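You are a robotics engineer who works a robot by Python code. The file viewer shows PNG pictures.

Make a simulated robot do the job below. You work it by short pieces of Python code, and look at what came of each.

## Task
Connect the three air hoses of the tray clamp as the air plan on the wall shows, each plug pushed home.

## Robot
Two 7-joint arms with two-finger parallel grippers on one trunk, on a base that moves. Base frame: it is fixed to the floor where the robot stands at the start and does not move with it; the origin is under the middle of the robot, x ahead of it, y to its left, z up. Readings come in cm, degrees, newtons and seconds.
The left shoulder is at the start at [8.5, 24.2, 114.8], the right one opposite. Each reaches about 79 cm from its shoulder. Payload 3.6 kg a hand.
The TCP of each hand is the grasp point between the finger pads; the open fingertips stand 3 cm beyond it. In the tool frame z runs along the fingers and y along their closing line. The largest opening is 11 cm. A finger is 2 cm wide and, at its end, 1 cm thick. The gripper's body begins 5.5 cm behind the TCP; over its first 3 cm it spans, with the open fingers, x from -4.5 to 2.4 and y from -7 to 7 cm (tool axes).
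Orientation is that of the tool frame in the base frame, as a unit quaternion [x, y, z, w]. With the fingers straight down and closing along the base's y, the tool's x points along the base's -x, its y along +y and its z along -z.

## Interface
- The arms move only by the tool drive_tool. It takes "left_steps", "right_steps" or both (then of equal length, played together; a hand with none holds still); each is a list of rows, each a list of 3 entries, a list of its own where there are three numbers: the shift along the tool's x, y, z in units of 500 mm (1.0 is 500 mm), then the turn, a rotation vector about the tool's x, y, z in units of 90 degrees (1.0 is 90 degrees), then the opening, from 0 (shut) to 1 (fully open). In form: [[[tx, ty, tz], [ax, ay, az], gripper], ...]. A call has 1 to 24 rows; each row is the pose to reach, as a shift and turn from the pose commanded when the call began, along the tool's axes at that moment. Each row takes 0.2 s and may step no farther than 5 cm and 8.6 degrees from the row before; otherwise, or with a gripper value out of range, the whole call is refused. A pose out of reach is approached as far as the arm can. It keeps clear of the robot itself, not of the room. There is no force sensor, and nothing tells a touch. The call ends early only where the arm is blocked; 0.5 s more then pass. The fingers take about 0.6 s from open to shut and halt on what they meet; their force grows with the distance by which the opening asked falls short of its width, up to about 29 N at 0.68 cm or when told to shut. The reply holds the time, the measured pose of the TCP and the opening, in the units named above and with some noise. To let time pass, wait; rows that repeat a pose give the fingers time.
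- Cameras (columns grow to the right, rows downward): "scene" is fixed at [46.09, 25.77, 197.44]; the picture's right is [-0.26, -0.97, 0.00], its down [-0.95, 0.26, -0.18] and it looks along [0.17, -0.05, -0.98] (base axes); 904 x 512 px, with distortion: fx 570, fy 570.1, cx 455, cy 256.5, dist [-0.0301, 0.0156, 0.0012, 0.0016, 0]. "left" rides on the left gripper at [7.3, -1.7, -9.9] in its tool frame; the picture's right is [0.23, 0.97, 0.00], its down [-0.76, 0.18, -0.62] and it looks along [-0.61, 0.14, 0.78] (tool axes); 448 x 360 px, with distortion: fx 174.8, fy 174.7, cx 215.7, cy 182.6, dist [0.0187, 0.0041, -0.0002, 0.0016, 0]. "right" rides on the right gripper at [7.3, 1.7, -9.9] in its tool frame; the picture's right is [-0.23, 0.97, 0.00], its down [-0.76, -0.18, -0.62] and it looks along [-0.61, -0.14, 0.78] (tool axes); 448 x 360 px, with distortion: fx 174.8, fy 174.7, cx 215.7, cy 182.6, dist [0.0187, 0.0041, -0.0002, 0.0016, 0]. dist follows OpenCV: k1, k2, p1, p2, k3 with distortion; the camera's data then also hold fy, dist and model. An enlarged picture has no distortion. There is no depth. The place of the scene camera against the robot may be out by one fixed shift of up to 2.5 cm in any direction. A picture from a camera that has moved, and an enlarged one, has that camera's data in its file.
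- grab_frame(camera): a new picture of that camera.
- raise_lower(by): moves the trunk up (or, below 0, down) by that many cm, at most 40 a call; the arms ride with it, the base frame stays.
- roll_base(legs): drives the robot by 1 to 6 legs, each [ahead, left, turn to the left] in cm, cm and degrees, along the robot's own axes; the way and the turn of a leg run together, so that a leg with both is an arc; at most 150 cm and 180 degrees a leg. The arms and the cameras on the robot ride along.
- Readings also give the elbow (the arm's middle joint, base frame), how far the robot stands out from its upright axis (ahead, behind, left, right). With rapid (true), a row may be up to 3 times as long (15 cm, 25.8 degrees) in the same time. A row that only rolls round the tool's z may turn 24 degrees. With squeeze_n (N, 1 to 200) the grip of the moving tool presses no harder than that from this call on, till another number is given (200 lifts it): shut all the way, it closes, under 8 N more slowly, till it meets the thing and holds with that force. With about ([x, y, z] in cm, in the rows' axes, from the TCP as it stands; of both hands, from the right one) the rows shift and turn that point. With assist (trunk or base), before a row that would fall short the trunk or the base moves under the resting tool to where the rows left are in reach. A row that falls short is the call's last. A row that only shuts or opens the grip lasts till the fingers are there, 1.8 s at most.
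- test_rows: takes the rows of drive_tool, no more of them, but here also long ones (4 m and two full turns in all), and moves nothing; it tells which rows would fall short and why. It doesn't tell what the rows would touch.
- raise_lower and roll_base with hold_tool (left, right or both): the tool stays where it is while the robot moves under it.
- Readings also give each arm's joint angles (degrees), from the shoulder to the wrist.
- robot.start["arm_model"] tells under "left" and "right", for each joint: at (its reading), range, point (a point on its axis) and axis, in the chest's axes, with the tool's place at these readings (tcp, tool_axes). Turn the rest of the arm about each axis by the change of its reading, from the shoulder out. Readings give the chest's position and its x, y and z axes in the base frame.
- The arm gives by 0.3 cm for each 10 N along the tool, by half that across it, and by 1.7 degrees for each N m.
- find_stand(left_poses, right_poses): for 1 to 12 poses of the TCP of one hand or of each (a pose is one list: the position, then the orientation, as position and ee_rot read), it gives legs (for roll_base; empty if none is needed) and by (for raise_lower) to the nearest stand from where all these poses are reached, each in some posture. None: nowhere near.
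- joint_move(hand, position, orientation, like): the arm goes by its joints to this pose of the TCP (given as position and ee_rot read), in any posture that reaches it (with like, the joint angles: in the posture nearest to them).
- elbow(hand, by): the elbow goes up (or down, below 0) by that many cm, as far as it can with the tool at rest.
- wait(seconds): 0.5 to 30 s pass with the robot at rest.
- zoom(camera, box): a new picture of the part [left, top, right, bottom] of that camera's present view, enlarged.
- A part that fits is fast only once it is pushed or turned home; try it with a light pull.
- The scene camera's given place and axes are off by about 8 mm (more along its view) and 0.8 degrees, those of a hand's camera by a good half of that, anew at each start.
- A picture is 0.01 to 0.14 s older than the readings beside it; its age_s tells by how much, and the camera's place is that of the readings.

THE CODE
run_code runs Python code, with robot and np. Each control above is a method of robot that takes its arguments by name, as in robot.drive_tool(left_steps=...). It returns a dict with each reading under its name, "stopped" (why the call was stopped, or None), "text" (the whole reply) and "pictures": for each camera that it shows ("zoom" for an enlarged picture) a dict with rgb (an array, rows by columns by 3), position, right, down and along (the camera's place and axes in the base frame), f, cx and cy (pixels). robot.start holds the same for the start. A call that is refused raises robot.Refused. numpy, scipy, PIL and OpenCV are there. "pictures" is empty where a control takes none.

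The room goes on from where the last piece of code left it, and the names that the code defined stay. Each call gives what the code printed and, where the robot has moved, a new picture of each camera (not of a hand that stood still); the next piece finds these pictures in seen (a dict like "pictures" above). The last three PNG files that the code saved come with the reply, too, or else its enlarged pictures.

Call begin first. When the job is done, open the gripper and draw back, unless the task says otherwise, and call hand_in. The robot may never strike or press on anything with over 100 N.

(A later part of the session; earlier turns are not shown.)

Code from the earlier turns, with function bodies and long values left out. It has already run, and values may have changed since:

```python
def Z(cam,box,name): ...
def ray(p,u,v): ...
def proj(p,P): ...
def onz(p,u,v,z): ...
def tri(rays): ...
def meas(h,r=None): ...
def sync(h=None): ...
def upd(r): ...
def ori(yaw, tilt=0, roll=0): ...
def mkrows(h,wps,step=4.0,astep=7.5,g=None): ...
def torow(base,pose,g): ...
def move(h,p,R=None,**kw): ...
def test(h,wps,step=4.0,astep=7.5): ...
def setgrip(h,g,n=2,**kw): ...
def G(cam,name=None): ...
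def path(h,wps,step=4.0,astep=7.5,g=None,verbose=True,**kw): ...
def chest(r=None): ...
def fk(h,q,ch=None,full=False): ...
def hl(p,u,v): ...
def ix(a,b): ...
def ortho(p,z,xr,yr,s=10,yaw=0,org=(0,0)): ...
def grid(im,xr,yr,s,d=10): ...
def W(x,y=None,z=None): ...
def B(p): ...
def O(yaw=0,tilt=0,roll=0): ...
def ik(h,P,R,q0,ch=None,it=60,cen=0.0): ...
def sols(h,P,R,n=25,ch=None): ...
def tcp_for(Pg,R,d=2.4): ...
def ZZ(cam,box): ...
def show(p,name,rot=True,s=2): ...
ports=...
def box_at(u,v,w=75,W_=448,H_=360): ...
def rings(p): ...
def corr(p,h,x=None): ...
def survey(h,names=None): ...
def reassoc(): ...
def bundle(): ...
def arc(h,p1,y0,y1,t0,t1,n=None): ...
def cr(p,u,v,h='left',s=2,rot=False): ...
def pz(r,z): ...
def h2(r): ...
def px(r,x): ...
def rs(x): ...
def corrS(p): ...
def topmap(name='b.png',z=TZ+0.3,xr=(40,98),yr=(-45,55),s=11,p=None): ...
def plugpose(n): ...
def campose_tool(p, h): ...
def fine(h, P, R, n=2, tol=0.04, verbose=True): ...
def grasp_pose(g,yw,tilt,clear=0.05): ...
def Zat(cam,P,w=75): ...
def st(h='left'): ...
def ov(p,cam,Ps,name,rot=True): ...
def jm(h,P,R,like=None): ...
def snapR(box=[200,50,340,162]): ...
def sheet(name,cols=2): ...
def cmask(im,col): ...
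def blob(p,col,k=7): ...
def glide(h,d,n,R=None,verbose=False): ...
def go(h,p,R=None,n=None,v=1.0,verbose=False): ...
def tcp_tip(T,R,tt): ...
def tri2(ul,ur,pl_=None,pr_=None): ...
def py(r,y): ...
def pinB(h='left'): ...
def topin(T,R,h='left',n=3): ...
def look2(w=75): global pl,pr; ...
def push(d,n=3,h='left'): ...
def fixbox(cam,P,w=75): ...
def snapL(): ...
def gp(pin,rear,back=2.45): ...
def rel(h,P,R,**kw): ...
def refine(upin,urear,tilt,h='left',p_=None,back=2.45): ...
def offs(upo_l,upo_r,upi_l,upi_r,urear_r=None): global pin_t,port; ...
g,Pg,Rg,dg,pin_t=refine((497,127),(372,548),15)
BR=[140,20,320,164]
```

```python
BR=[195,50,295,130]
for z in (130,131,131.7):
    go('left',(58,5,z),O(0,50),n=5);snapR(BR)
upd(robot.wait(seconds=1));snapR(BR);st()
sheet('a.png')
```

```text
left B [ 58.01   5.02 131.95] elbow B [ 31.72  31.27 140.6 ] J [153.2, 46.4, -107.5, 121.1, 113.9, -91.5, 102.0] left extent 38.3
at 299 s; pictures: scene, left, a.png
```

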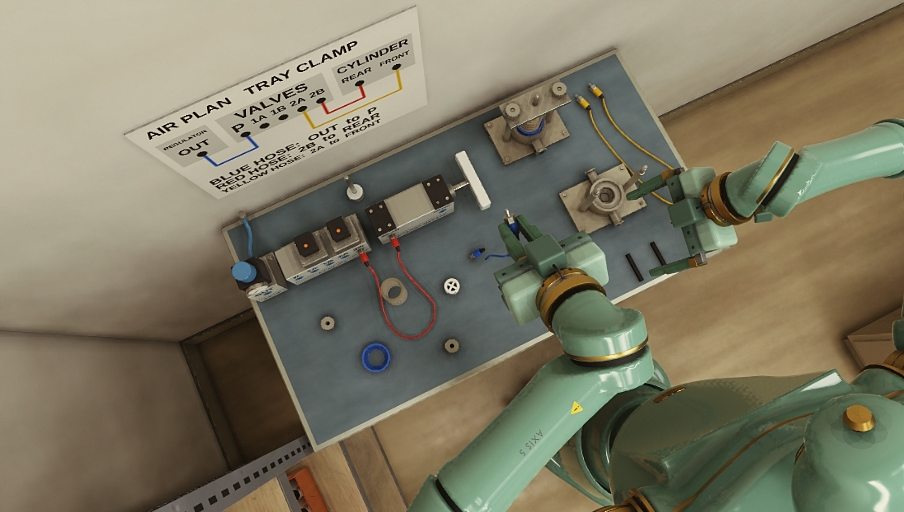

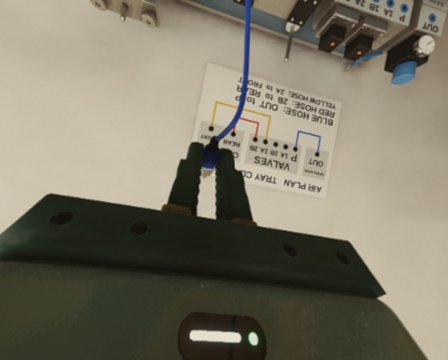

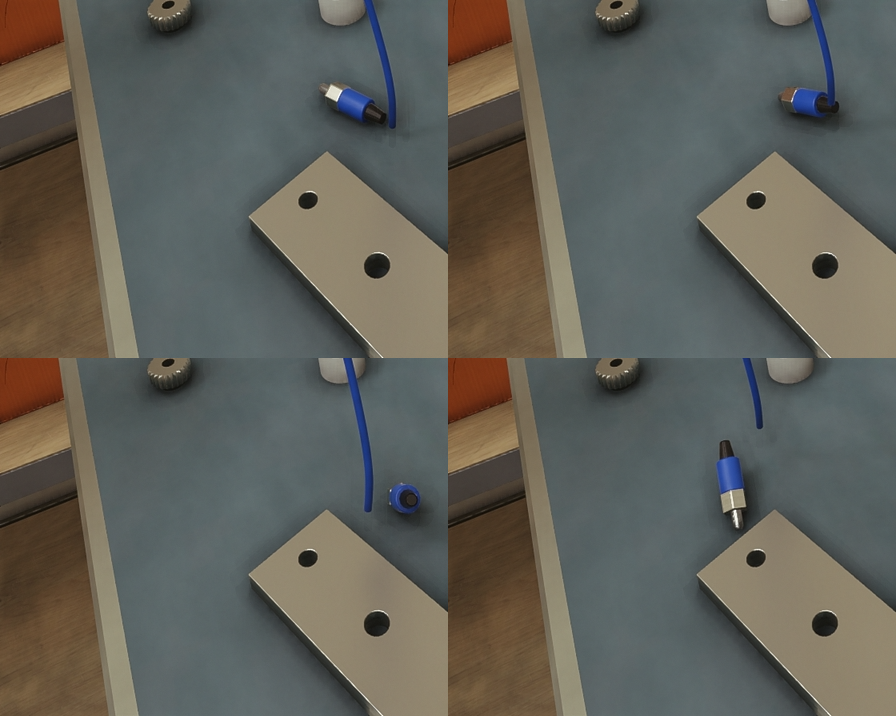

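```python
go('left',(58,5,139),O(0,50),n=6);st()
BR=[170,45,300,149]
for i in range(6): snapR(BR)
sheet('a.png',3)
```

```text
left B [ 58.05   4.89 139.14] elbow B [ 31.14  29.6  142.12] J [154.8, 43.0, -100.9, 108.7, 124.2, -99.8, 96.0] left extent 36.6
at 307 s; pictures: scene, left, a.png
```

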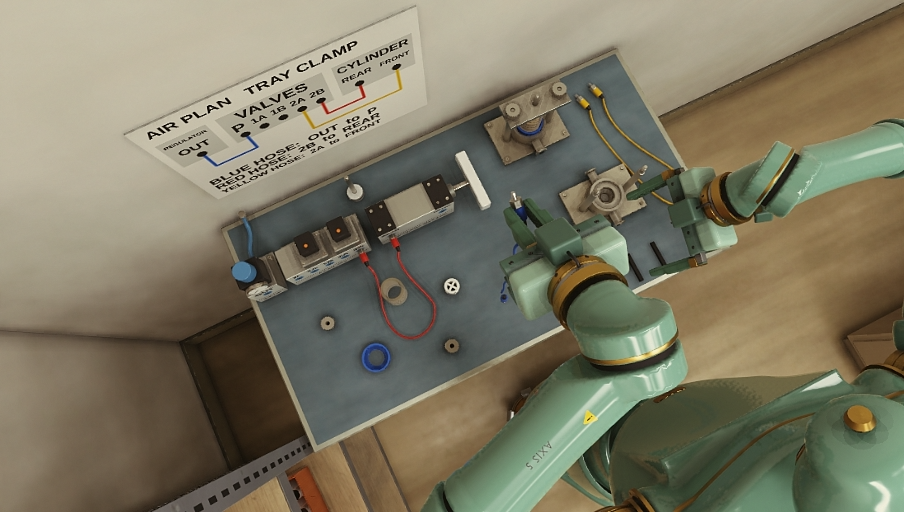

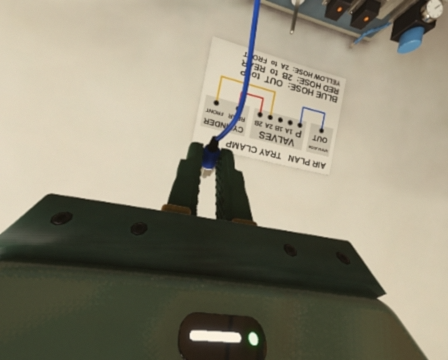

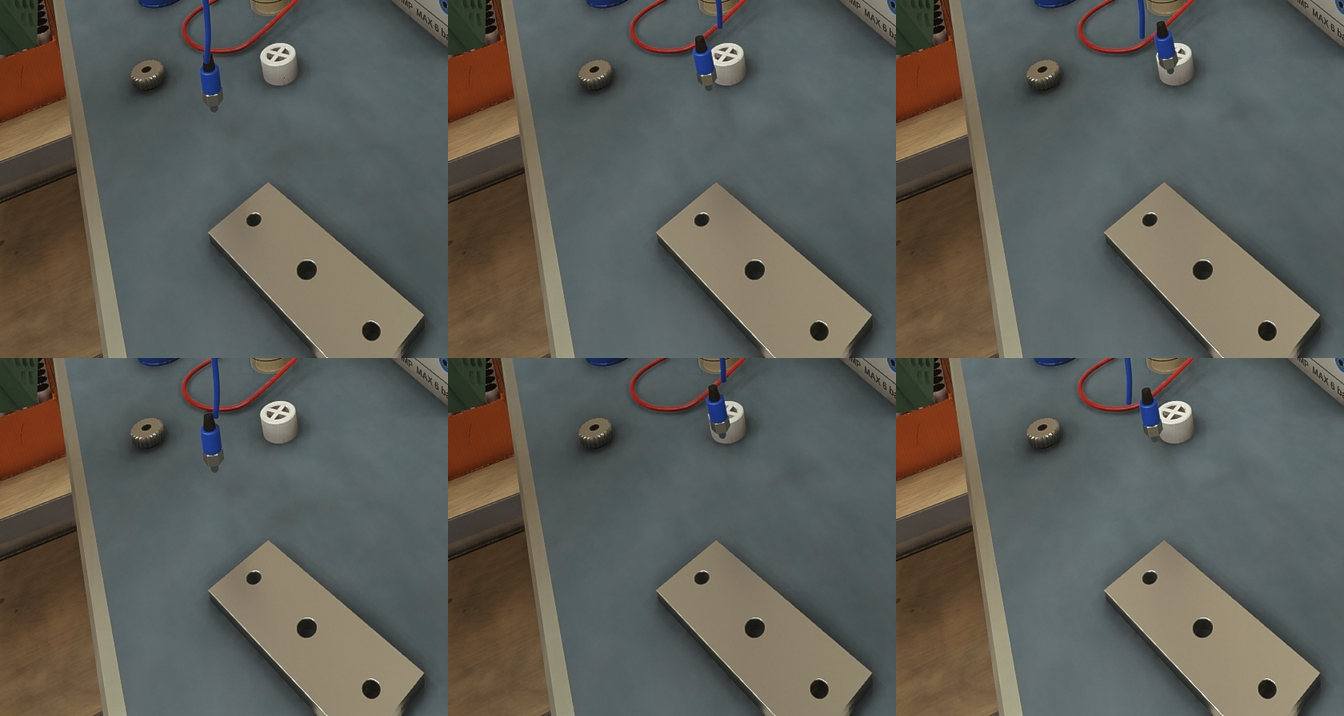

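```python
wp=[(W(57,5,144),O(0,52)),(W(57,22,144),O(8,54)),(W(58,39.5,144),O(15,56))]
print(test('left',wp))
go('left',(57,5,144),O(0,52),n=6)
go('left',(58,39.5,144),O(15,56),n=20);st()
sync('right');path('right',[(W(54,-8,112),O(82,38)),(W(56,4,106),O(82,42))],step=2.5);st('right')
```

```text
every row is in reach
left B [ 58.    39.49 144.11] elbow B [ 25.84  38.87 131.66] J [147.0, 70.9, -85.9, 84.1, 113.2, -112.6, 58.5] left extent 45.3
right at [ 54.22  14.49 106.04] err [-0.06  0.16  0.04] rot err [ 0.02  0.11 -0.05] w 11.01 J [84.2, 2.5, -77.8, 89.2, 94.5, -69.5, 21.5]
right B [ 55.97   4.17 106.04] elbow B [ 48.16 -36.28 114.85] J [84.2, 2.5, -77.8, 89.2, 94.5, -69.5, 21.5] left extent 45.3
at 320 s; pictures: scene, right, left
```

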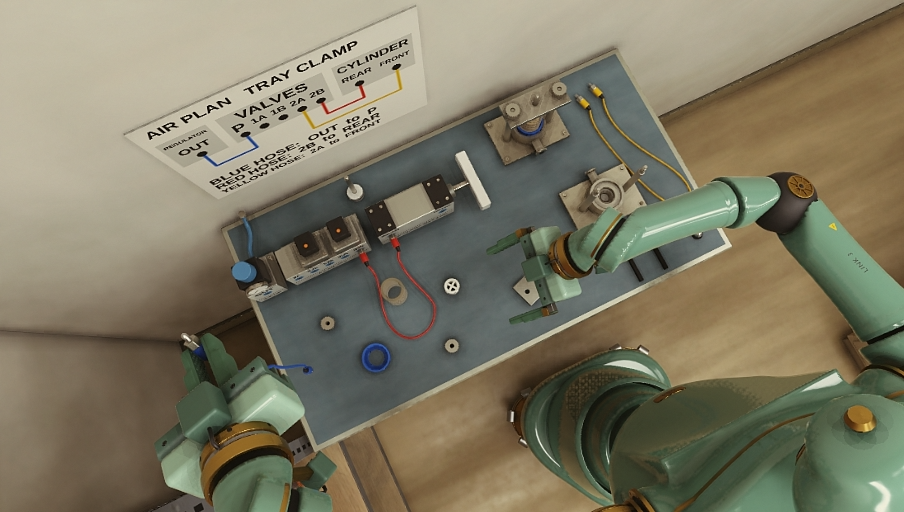

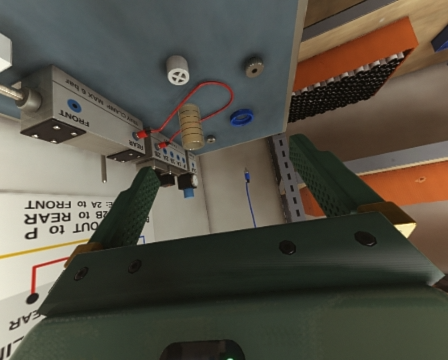

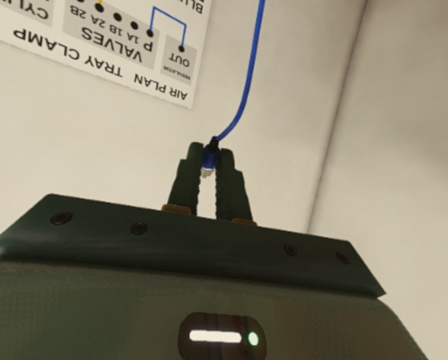

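```python
BR=[190,95,290,175]
go('left',(59.5,39,137),n=13);snapR(BR)
for i in range(4):
    glide('left',(0,0,-0.8),6);snapR(BR)
snapL();st()
sheet('a.png',3)
```

```text
left B [ 59.53  38.93 133.88] elbow B [ 23.02  41.11 125.7 ] J [135.8, 82.7, -87.5, 100.9, 103.1, -97.7, 59.4] left extent 47.2
at 334 s; pictures: scene, left, a.png
```

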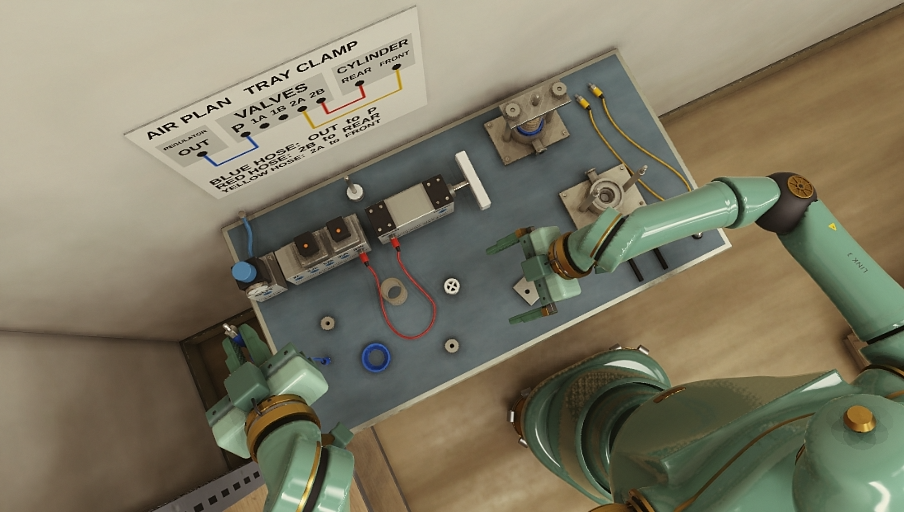

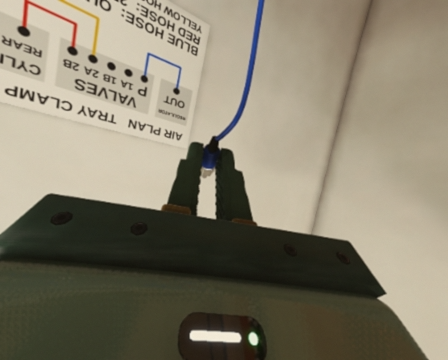

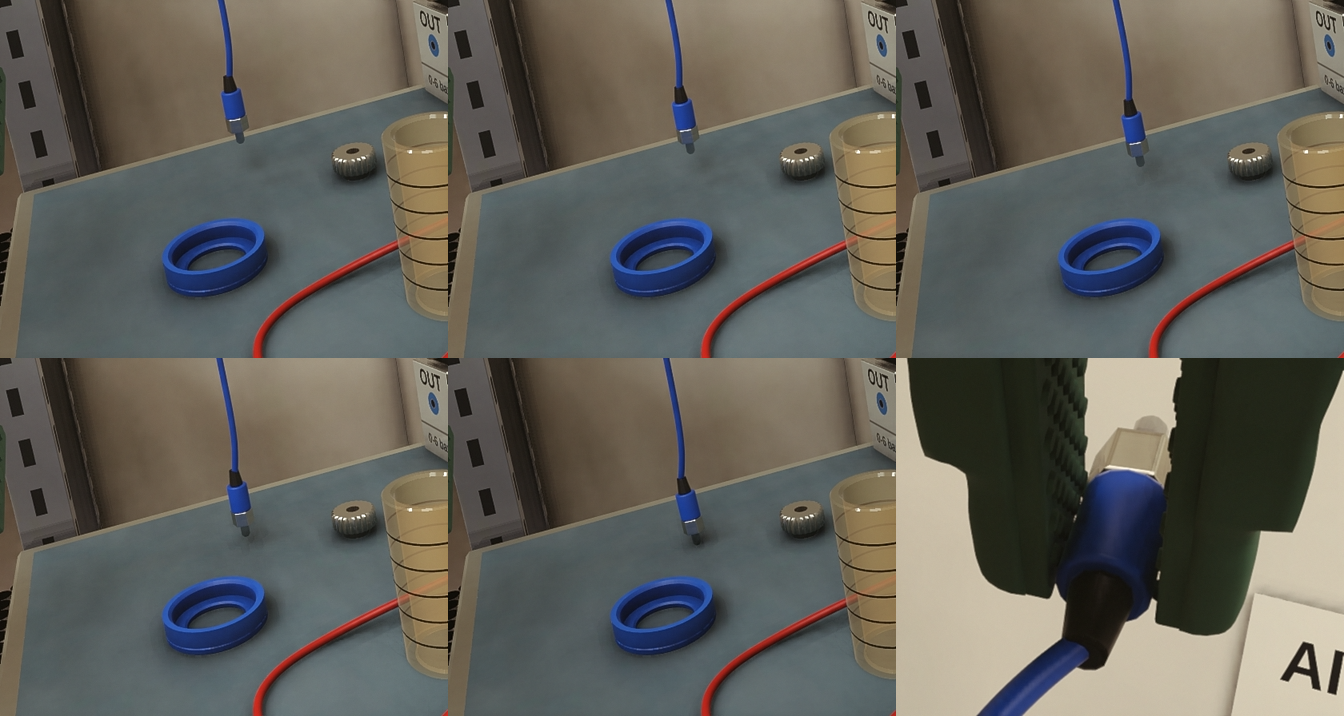

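```python
go('left',(59.5,39,135.5),n=4)
go('left',(63,42,135.5),n=13)
go('left',(63,42,133.3),n=12);snapR(BR)
go('left',(59,41,132),O(12,54),n=10);snapR(BR)
go('left',(56,40,129),O(10,50),n=10);snapR(BR)
go('left',(55,39,124),O(6,42),n=10);snapR(BR);st()
sheet('a.png',2)
```

```text
left B [ 55.11  38.89 124.23] elbow B [ 18.42  41.68 122.18] J [130.2, 93.6, -89.2, 107.8, 114.9, -100.2, 50.6] left extent 48.0
at 351 s; pictures: scene, left, a.png
```

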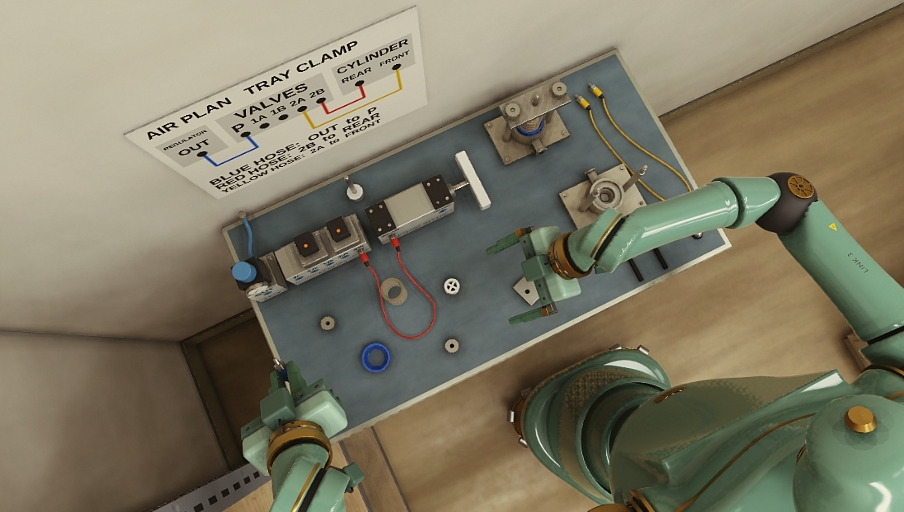

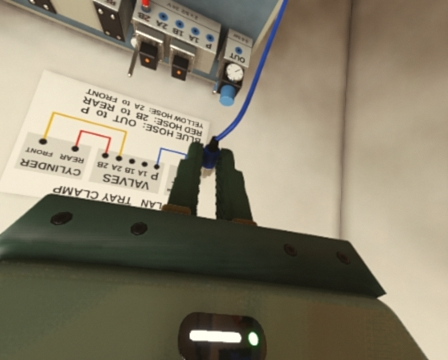

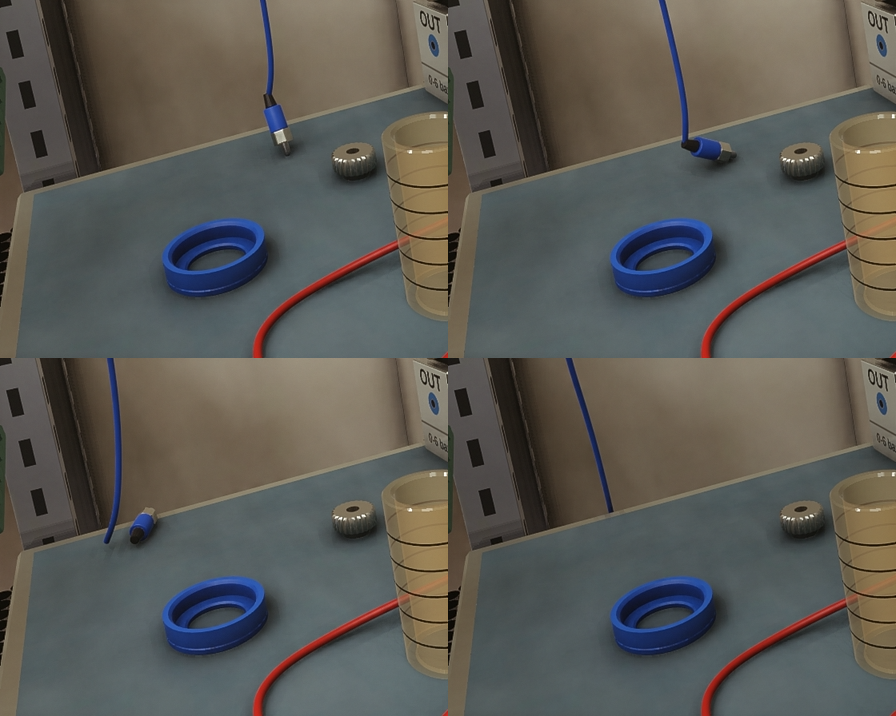

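```python
go('left',(61,44,126),O(20,50),n=10);snapR(BR)
go('left',(61,45,131),O(20,56),n=12);snapR(BR)
go('left',(61,45,137),O(20,56),n=14);snapR(BR);st()
go('left',(62,38,137),O(10,56),n=13);snapR(BR);snapR(BR);snapR(BR)
sheet('a.png',3)
```

```text
left B [ 61.01  44.88 137.15] elbow B [ 25.36  39.92 127.71] J [132.4, 77.1, -81.0, 84.2, 100.9, -99.6, 51.8] left extent 49.4
at 369 s; pictures: scene, left, a.png
```

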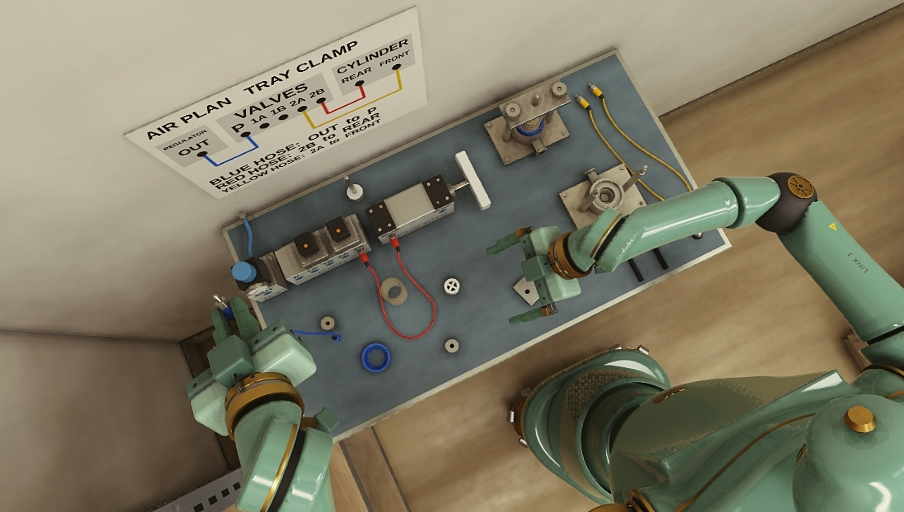

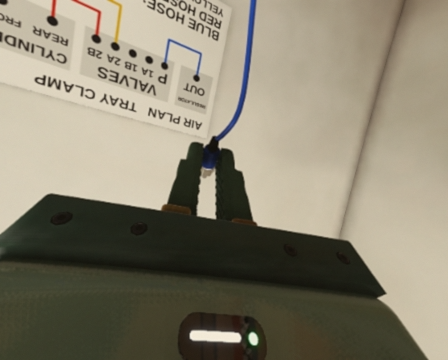

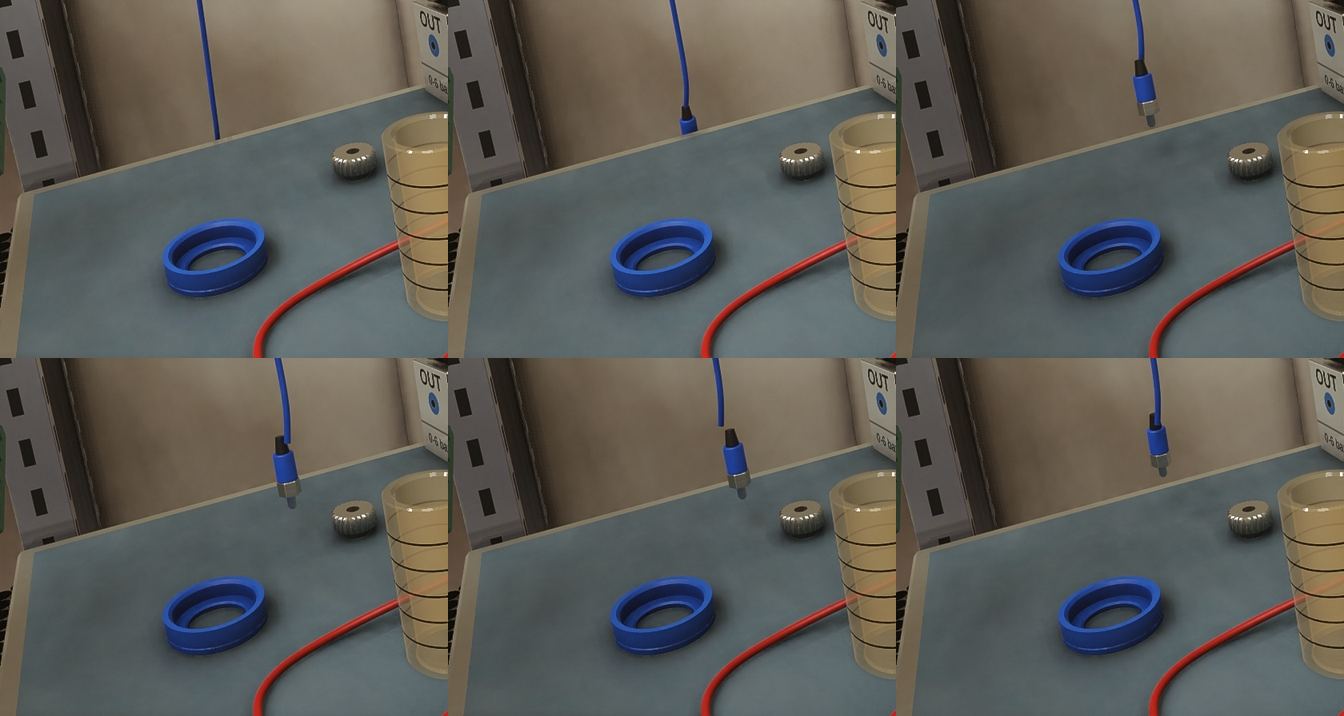

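```python
go('left',(61,38,137),O(5,56),n=6)
upd(robot.wait(seconds=15))
go('left',(61,38,133.3),n=16);snapR(BR)
go('left',(60.3,38,131.5),n=12);snapR(BR)
go('left',(59.5,38,130),n=12);snapR(BR)
go('left',(58.5,38,128.5),O(5,54),n=10);snapR(BR);st()
sheet('a.png',2)
```

```text
left B [ 58.45  37.96 128.6 ] elbow B [ 20.06  41.62 123.11] J [126.0, 90.4, -83.5, 106.2, 106.4, -87.5, 46.7] left extent 47.7
at 403 s; pictures: scene, left, a.png
```

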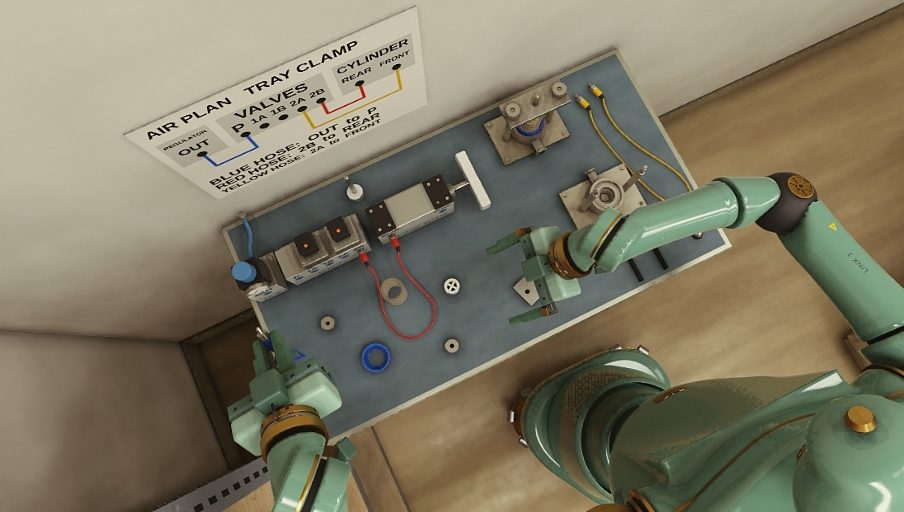

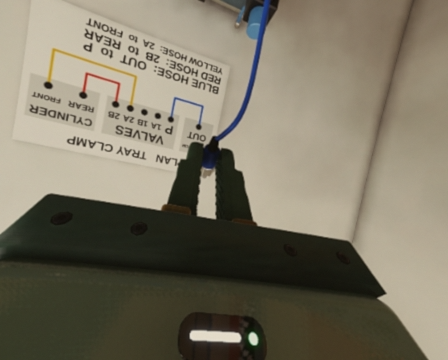

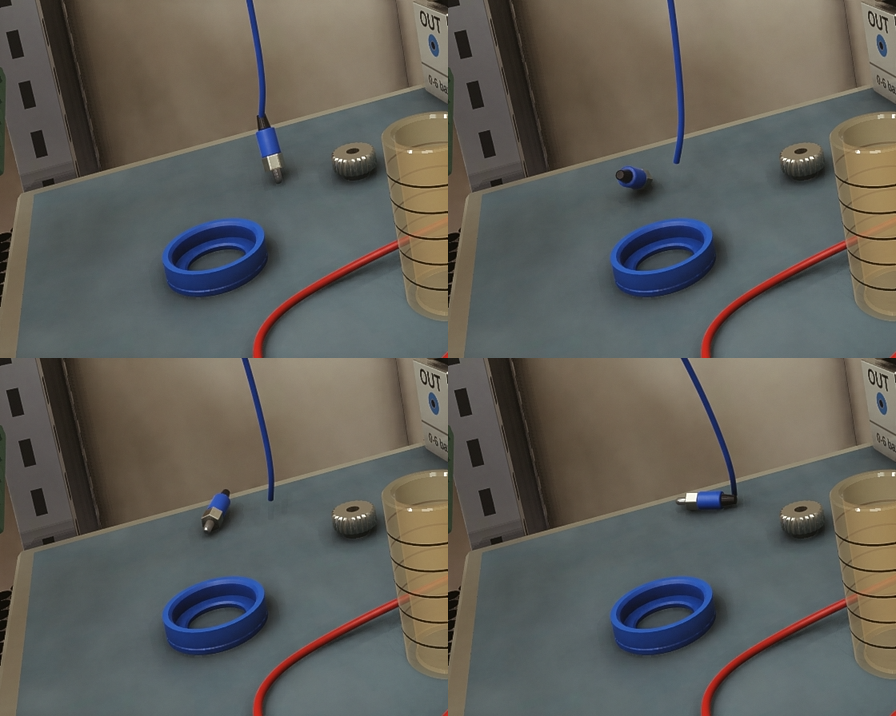

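```python
for i in range(4): snapR(BR)
sheet('a.png',2)
```

```text
at 408 s; pictures: a.png
```

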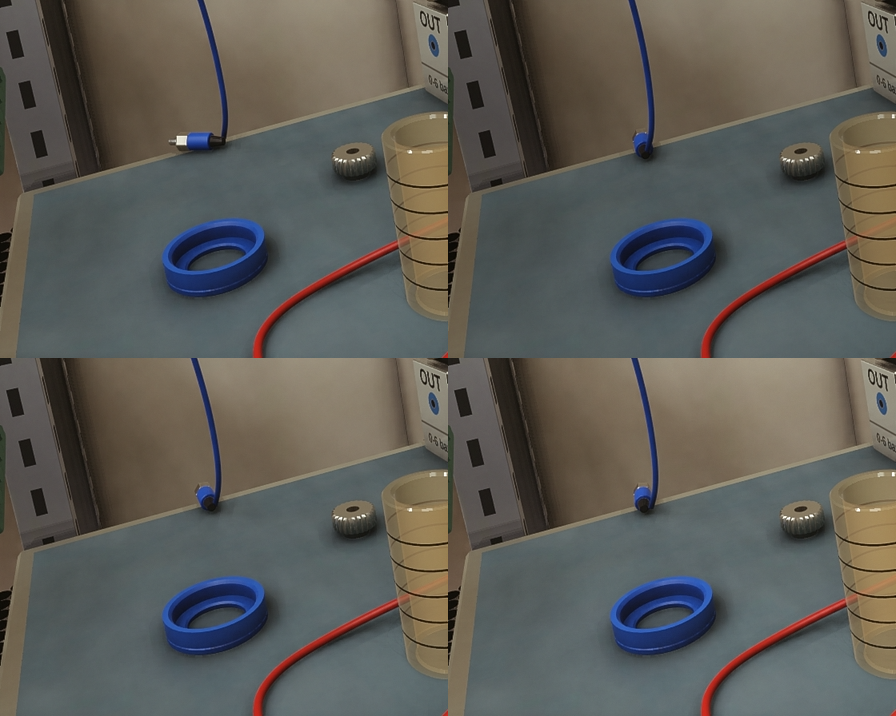

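```python
go('left',(59,31,128.3),O(-10,52),n=14);snapR(BR)
go('left',(59.5,26,127.5),O(-20,50),n=14);snapR(BR)
go('left',(59.5,23,124),O(-25,45),n=12);snapR(BR)
go('left',(59,22,120),O(-25,38),n=10);snapR(BR);st()
sheet('a.png',2)
```

```text
left B [ 59.06  21.95 120.18] elbow B [ 25.24  40.87 124.69] J [114.3, 80.3, -84.1, 114.9, 120.2, -86.3, 37.0] left extent 47.5
at 422 s; pictures: scene, left, a.png
```

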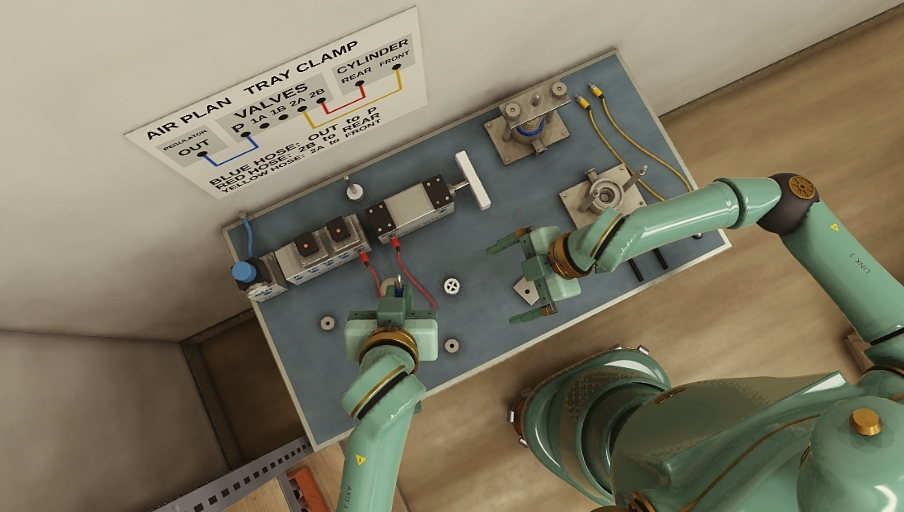

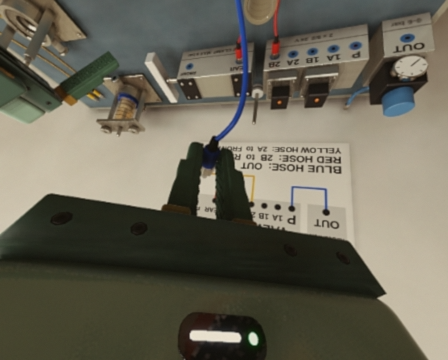

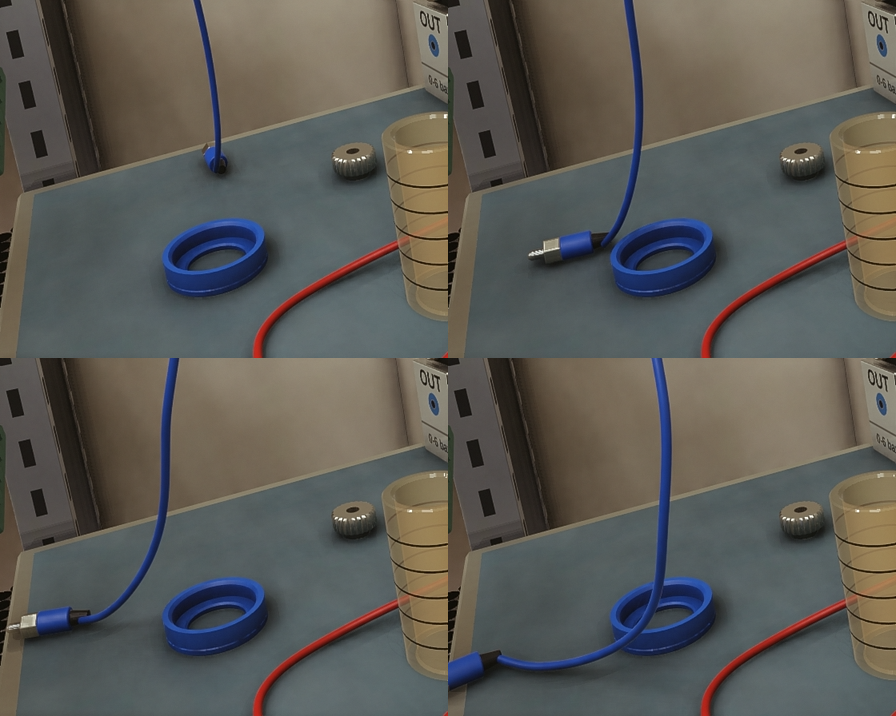

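```python
BR=[175,45,335,173]
snapR(BR)
go('left',(60,29,122),O(-20,38),n=12);snapR(BR)
go('left',(62,36,121),O(-15,35),n=12);snapR(BR)
go('left',(64,39,116),O(-12,28),n=12);snapR(BR);st()
sheet('a.png',2)
```

```text
left B [ 64.15  38.94 116.19] elbow B [ 27.32  40.1  124.73] J [106.7, 76.4, -83.5, 81.0, 121.2, -94.0, 21.2] left extent 47.6
at 432 s; pictures: scene, left, a.png
```

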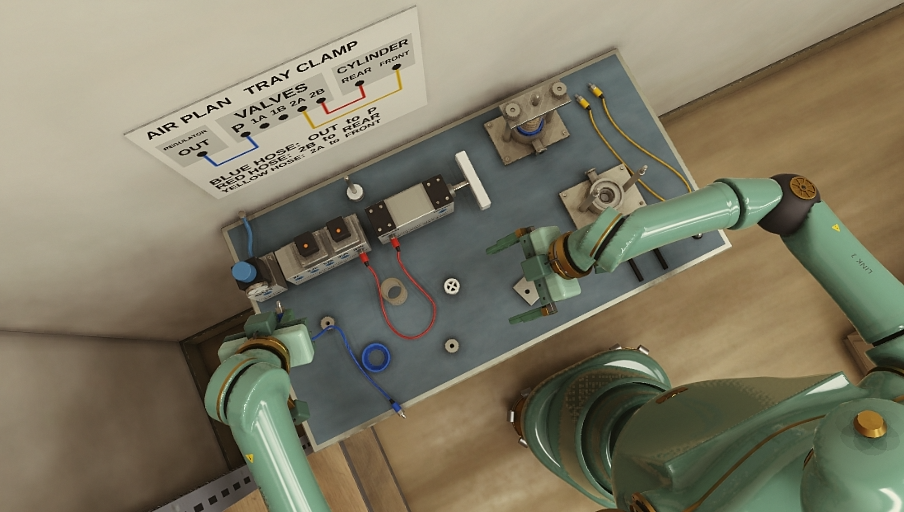

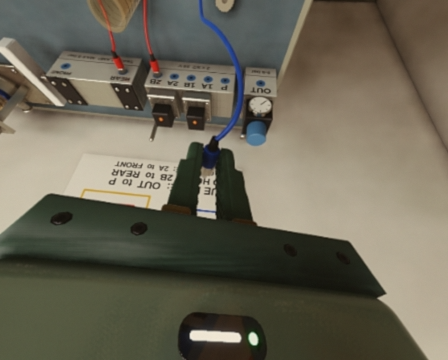

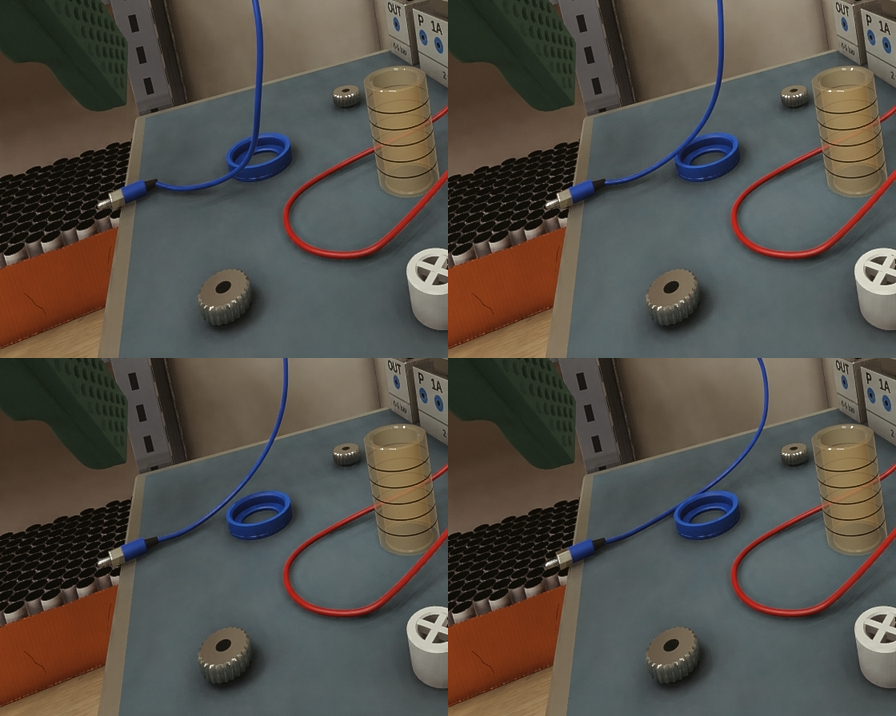

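```python
go('left',(68,43,114),O(0,22),n=10);snapR(BR)
go('left',(68,44,107),O(0,17),n=12);snapR(BR)
go('left',(68,42,100),O(0,15),n=12);snapR(BR)
go('left',(69,39,95),O(0,15),n=10);snapR(BR);st()
sheet('a.png',2)
```

```text
left B [68.97 39.01 95.06] elbow B [ 35.63  35.72 118.87] J [85.5, 58.9, -89.9, 58.1, 111.7, -75.4, 20.3] left extent 44.8
at 445 s; pictures: scene, left, a.png
```

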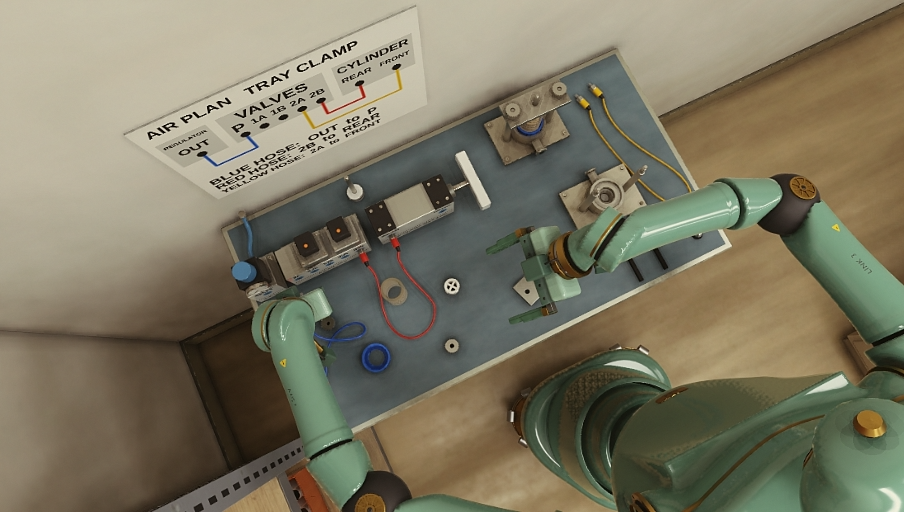

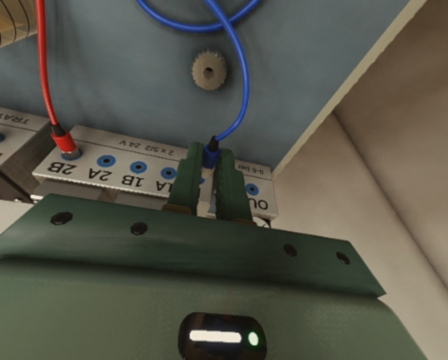

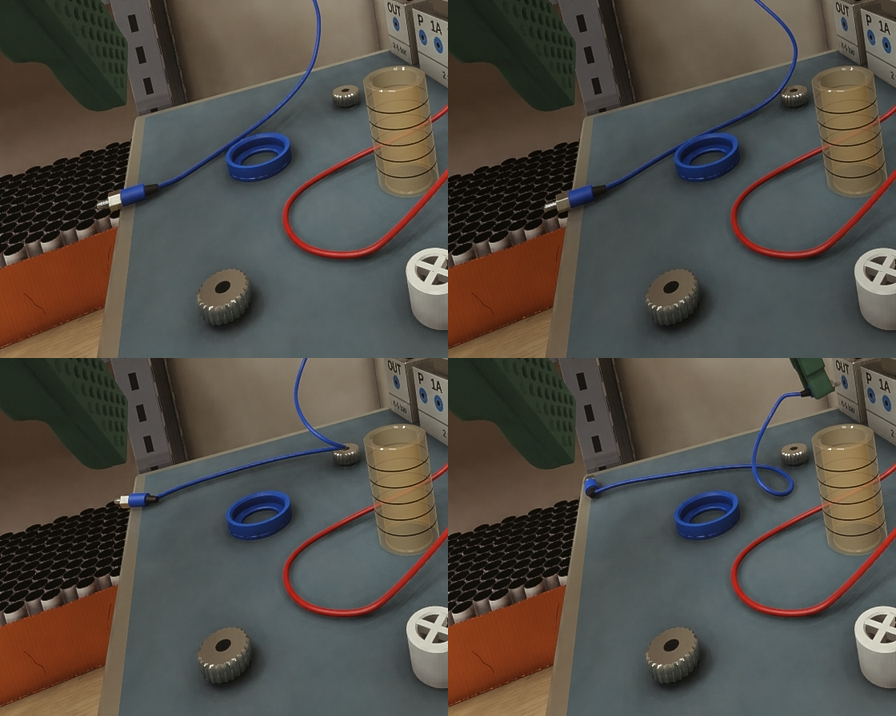

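```python
wp=[(W(63,8,104),O(75,42))];print(test('right',wp));path('right',wp,step=2.5);st('right')
port=B(ports['P'])+[0,0.07,-0.1];Rin=O(0,14)
topin(port+[-1.1,0,0],Rin,n=1);upd(robot.wait(seconds=0.5));st();look2()
```

```text
every row is in reach
right at [ 60.44  19.52 103.99] err [ 0.02 -0.04 -0.01] rot err [0.22 0.43 0.22] w 11.01 J [82.0, -9.1, -76.3, 62.8, 93.0, -65.1, 10.1]
right B [ 63.01   7.96 103.99] elbow B [ 47.04 -30.11 115.48] J [82.0, -9.1, -76.3, 62.8, 93.0, -65.1, 10.1] left extent 44.9
fine err B [ 0.02 -0.1  -0.08] [ 0.09  0.04 -0.16]
pin-port [-1.09 -0.11 -0.08]
left B [71.21 38.41 92.94] elbow B [ 38.9   32.49 117.42] J [83.3, 51.0, -88.9, 45.7, 112.9, -75.2, 15.1] left extent 44.3
at 449 s; pictures: scene, right, left, a.png, b.png
```

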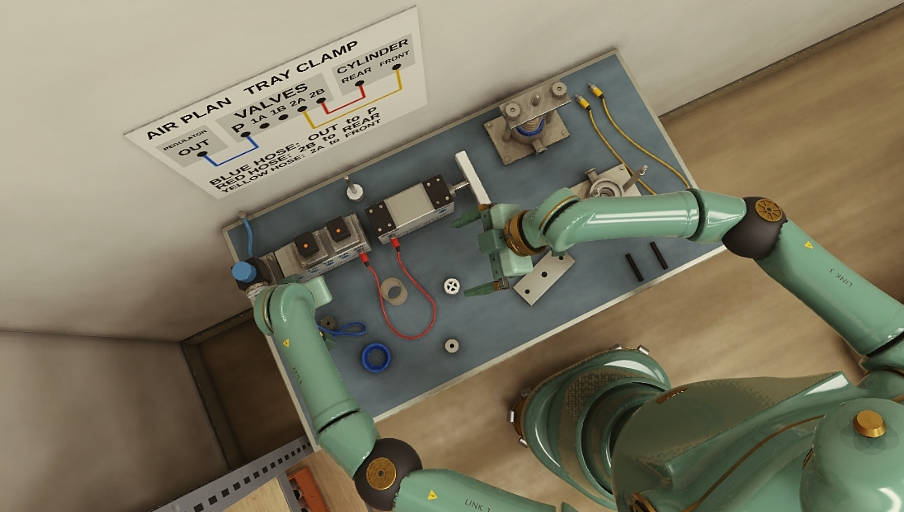

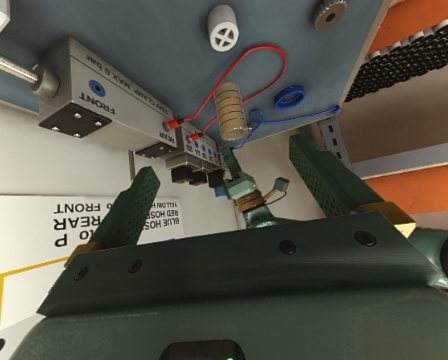

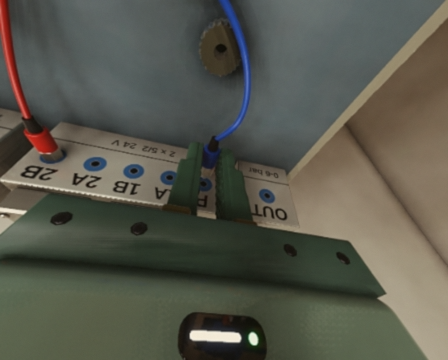

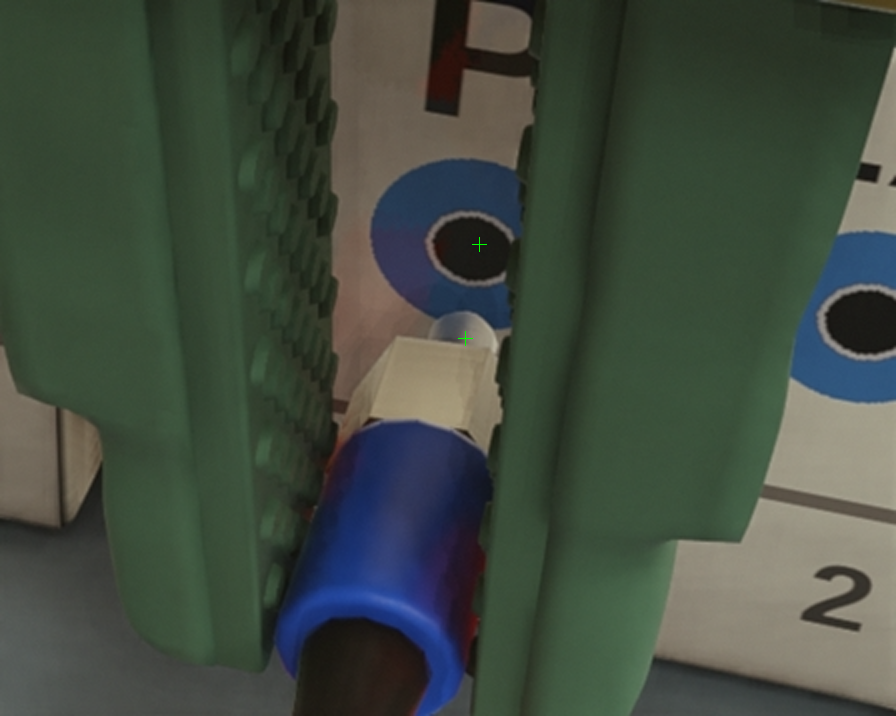

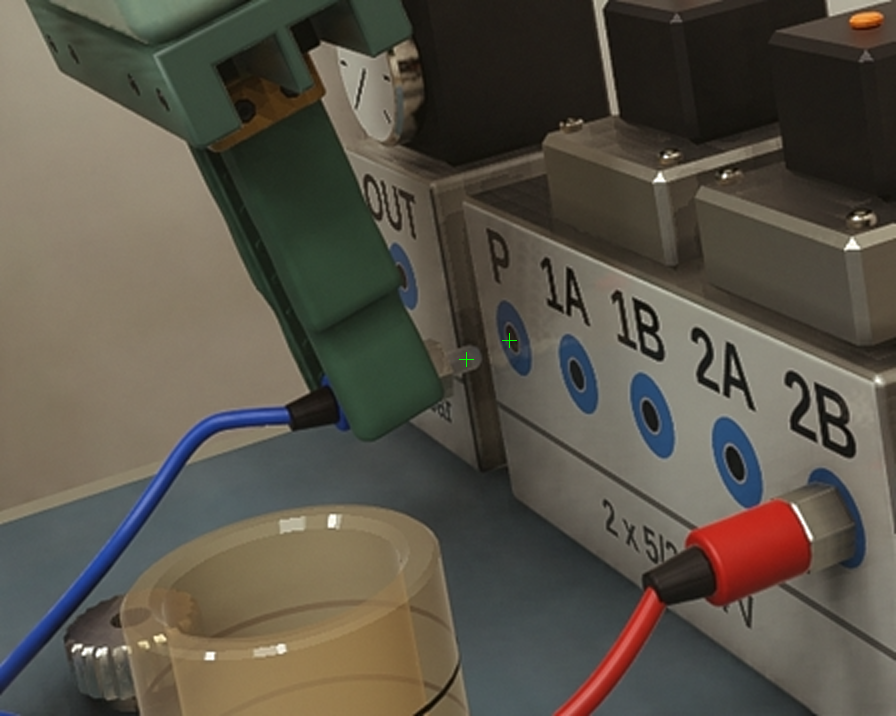

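```python
d=offs((474,248),(513,338),(463,346),(470,358),(291,417))
push((-d[0]-0.45,-d[1],-d[2]+0.03));snapL()
push((0.35,0,0));snapL()
push((0.3,0,0));snapL();sheet('c.png',3)
```

```text
port [75.51 38.54 90.31] pin [74.36 38.41 90.22] diff [-1.15 -0.13 -0.09] [0.06 0.06] [0.06 0.06]
pin_t [-2.41  0.01  3.4 ]
slope up 0.6623964938644445 4.264014594246595
pin-port [-0.41  0.09  0.08] lag [-0.06  0.04 -0.13] rot [-0.    0.07  0.18] w 1.26
pin-port [-0.12 -0.05 -0.05] lag [-0.    0.15 -0.01] rot [-0.2   0.21  0.03] w 1.26
pin-port [ 0.07 -0.12 -0.16] lag [0.1  0.23 0.08] rot [-0.18  0.44  0.03] w 1.26
at 452 s; pictures: scene, left, c.png
```

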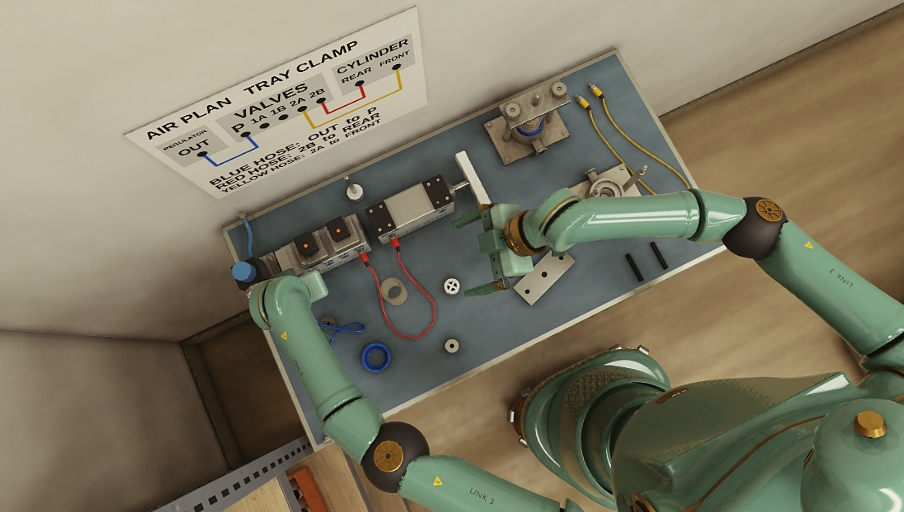

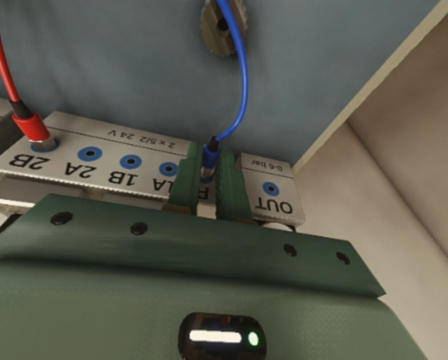

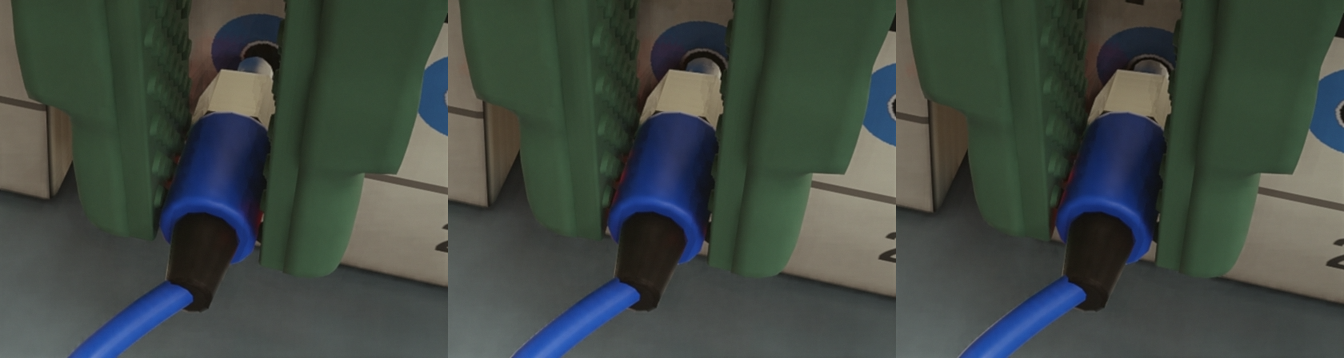

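```python
push((0.3,-0.08,-0.05));snapL()
for d in (0.3,0.25,0.2):
    push((d,0,0));snapL()
sheet('c.png',2);look2()
```

```text
pin-port [0.14 0.   0.01] lag [ 0.32  0.02 -0.15] rot [-0.16  0.67  0.03] w 1.26
pin-port [ 0.32 -0.06 -0.01] lag [ 0.41  0.09 -0.15] rot [-0.13  1.02  0.03] w 1.26
pin-port [ 0.64 -0.06 -0.02] lag [ 0.37  0.1  -0.12] rot [0.07 0.64 0.06] w 1.26
pin-port [ 0.81 -0.15 -0.12] lag [ 0.38  0.17 -0.04] rot [-0.24  1.03  0.01] w 1.26
at 459 s; pictures: scene, left, c.png, a.png, b.png
```

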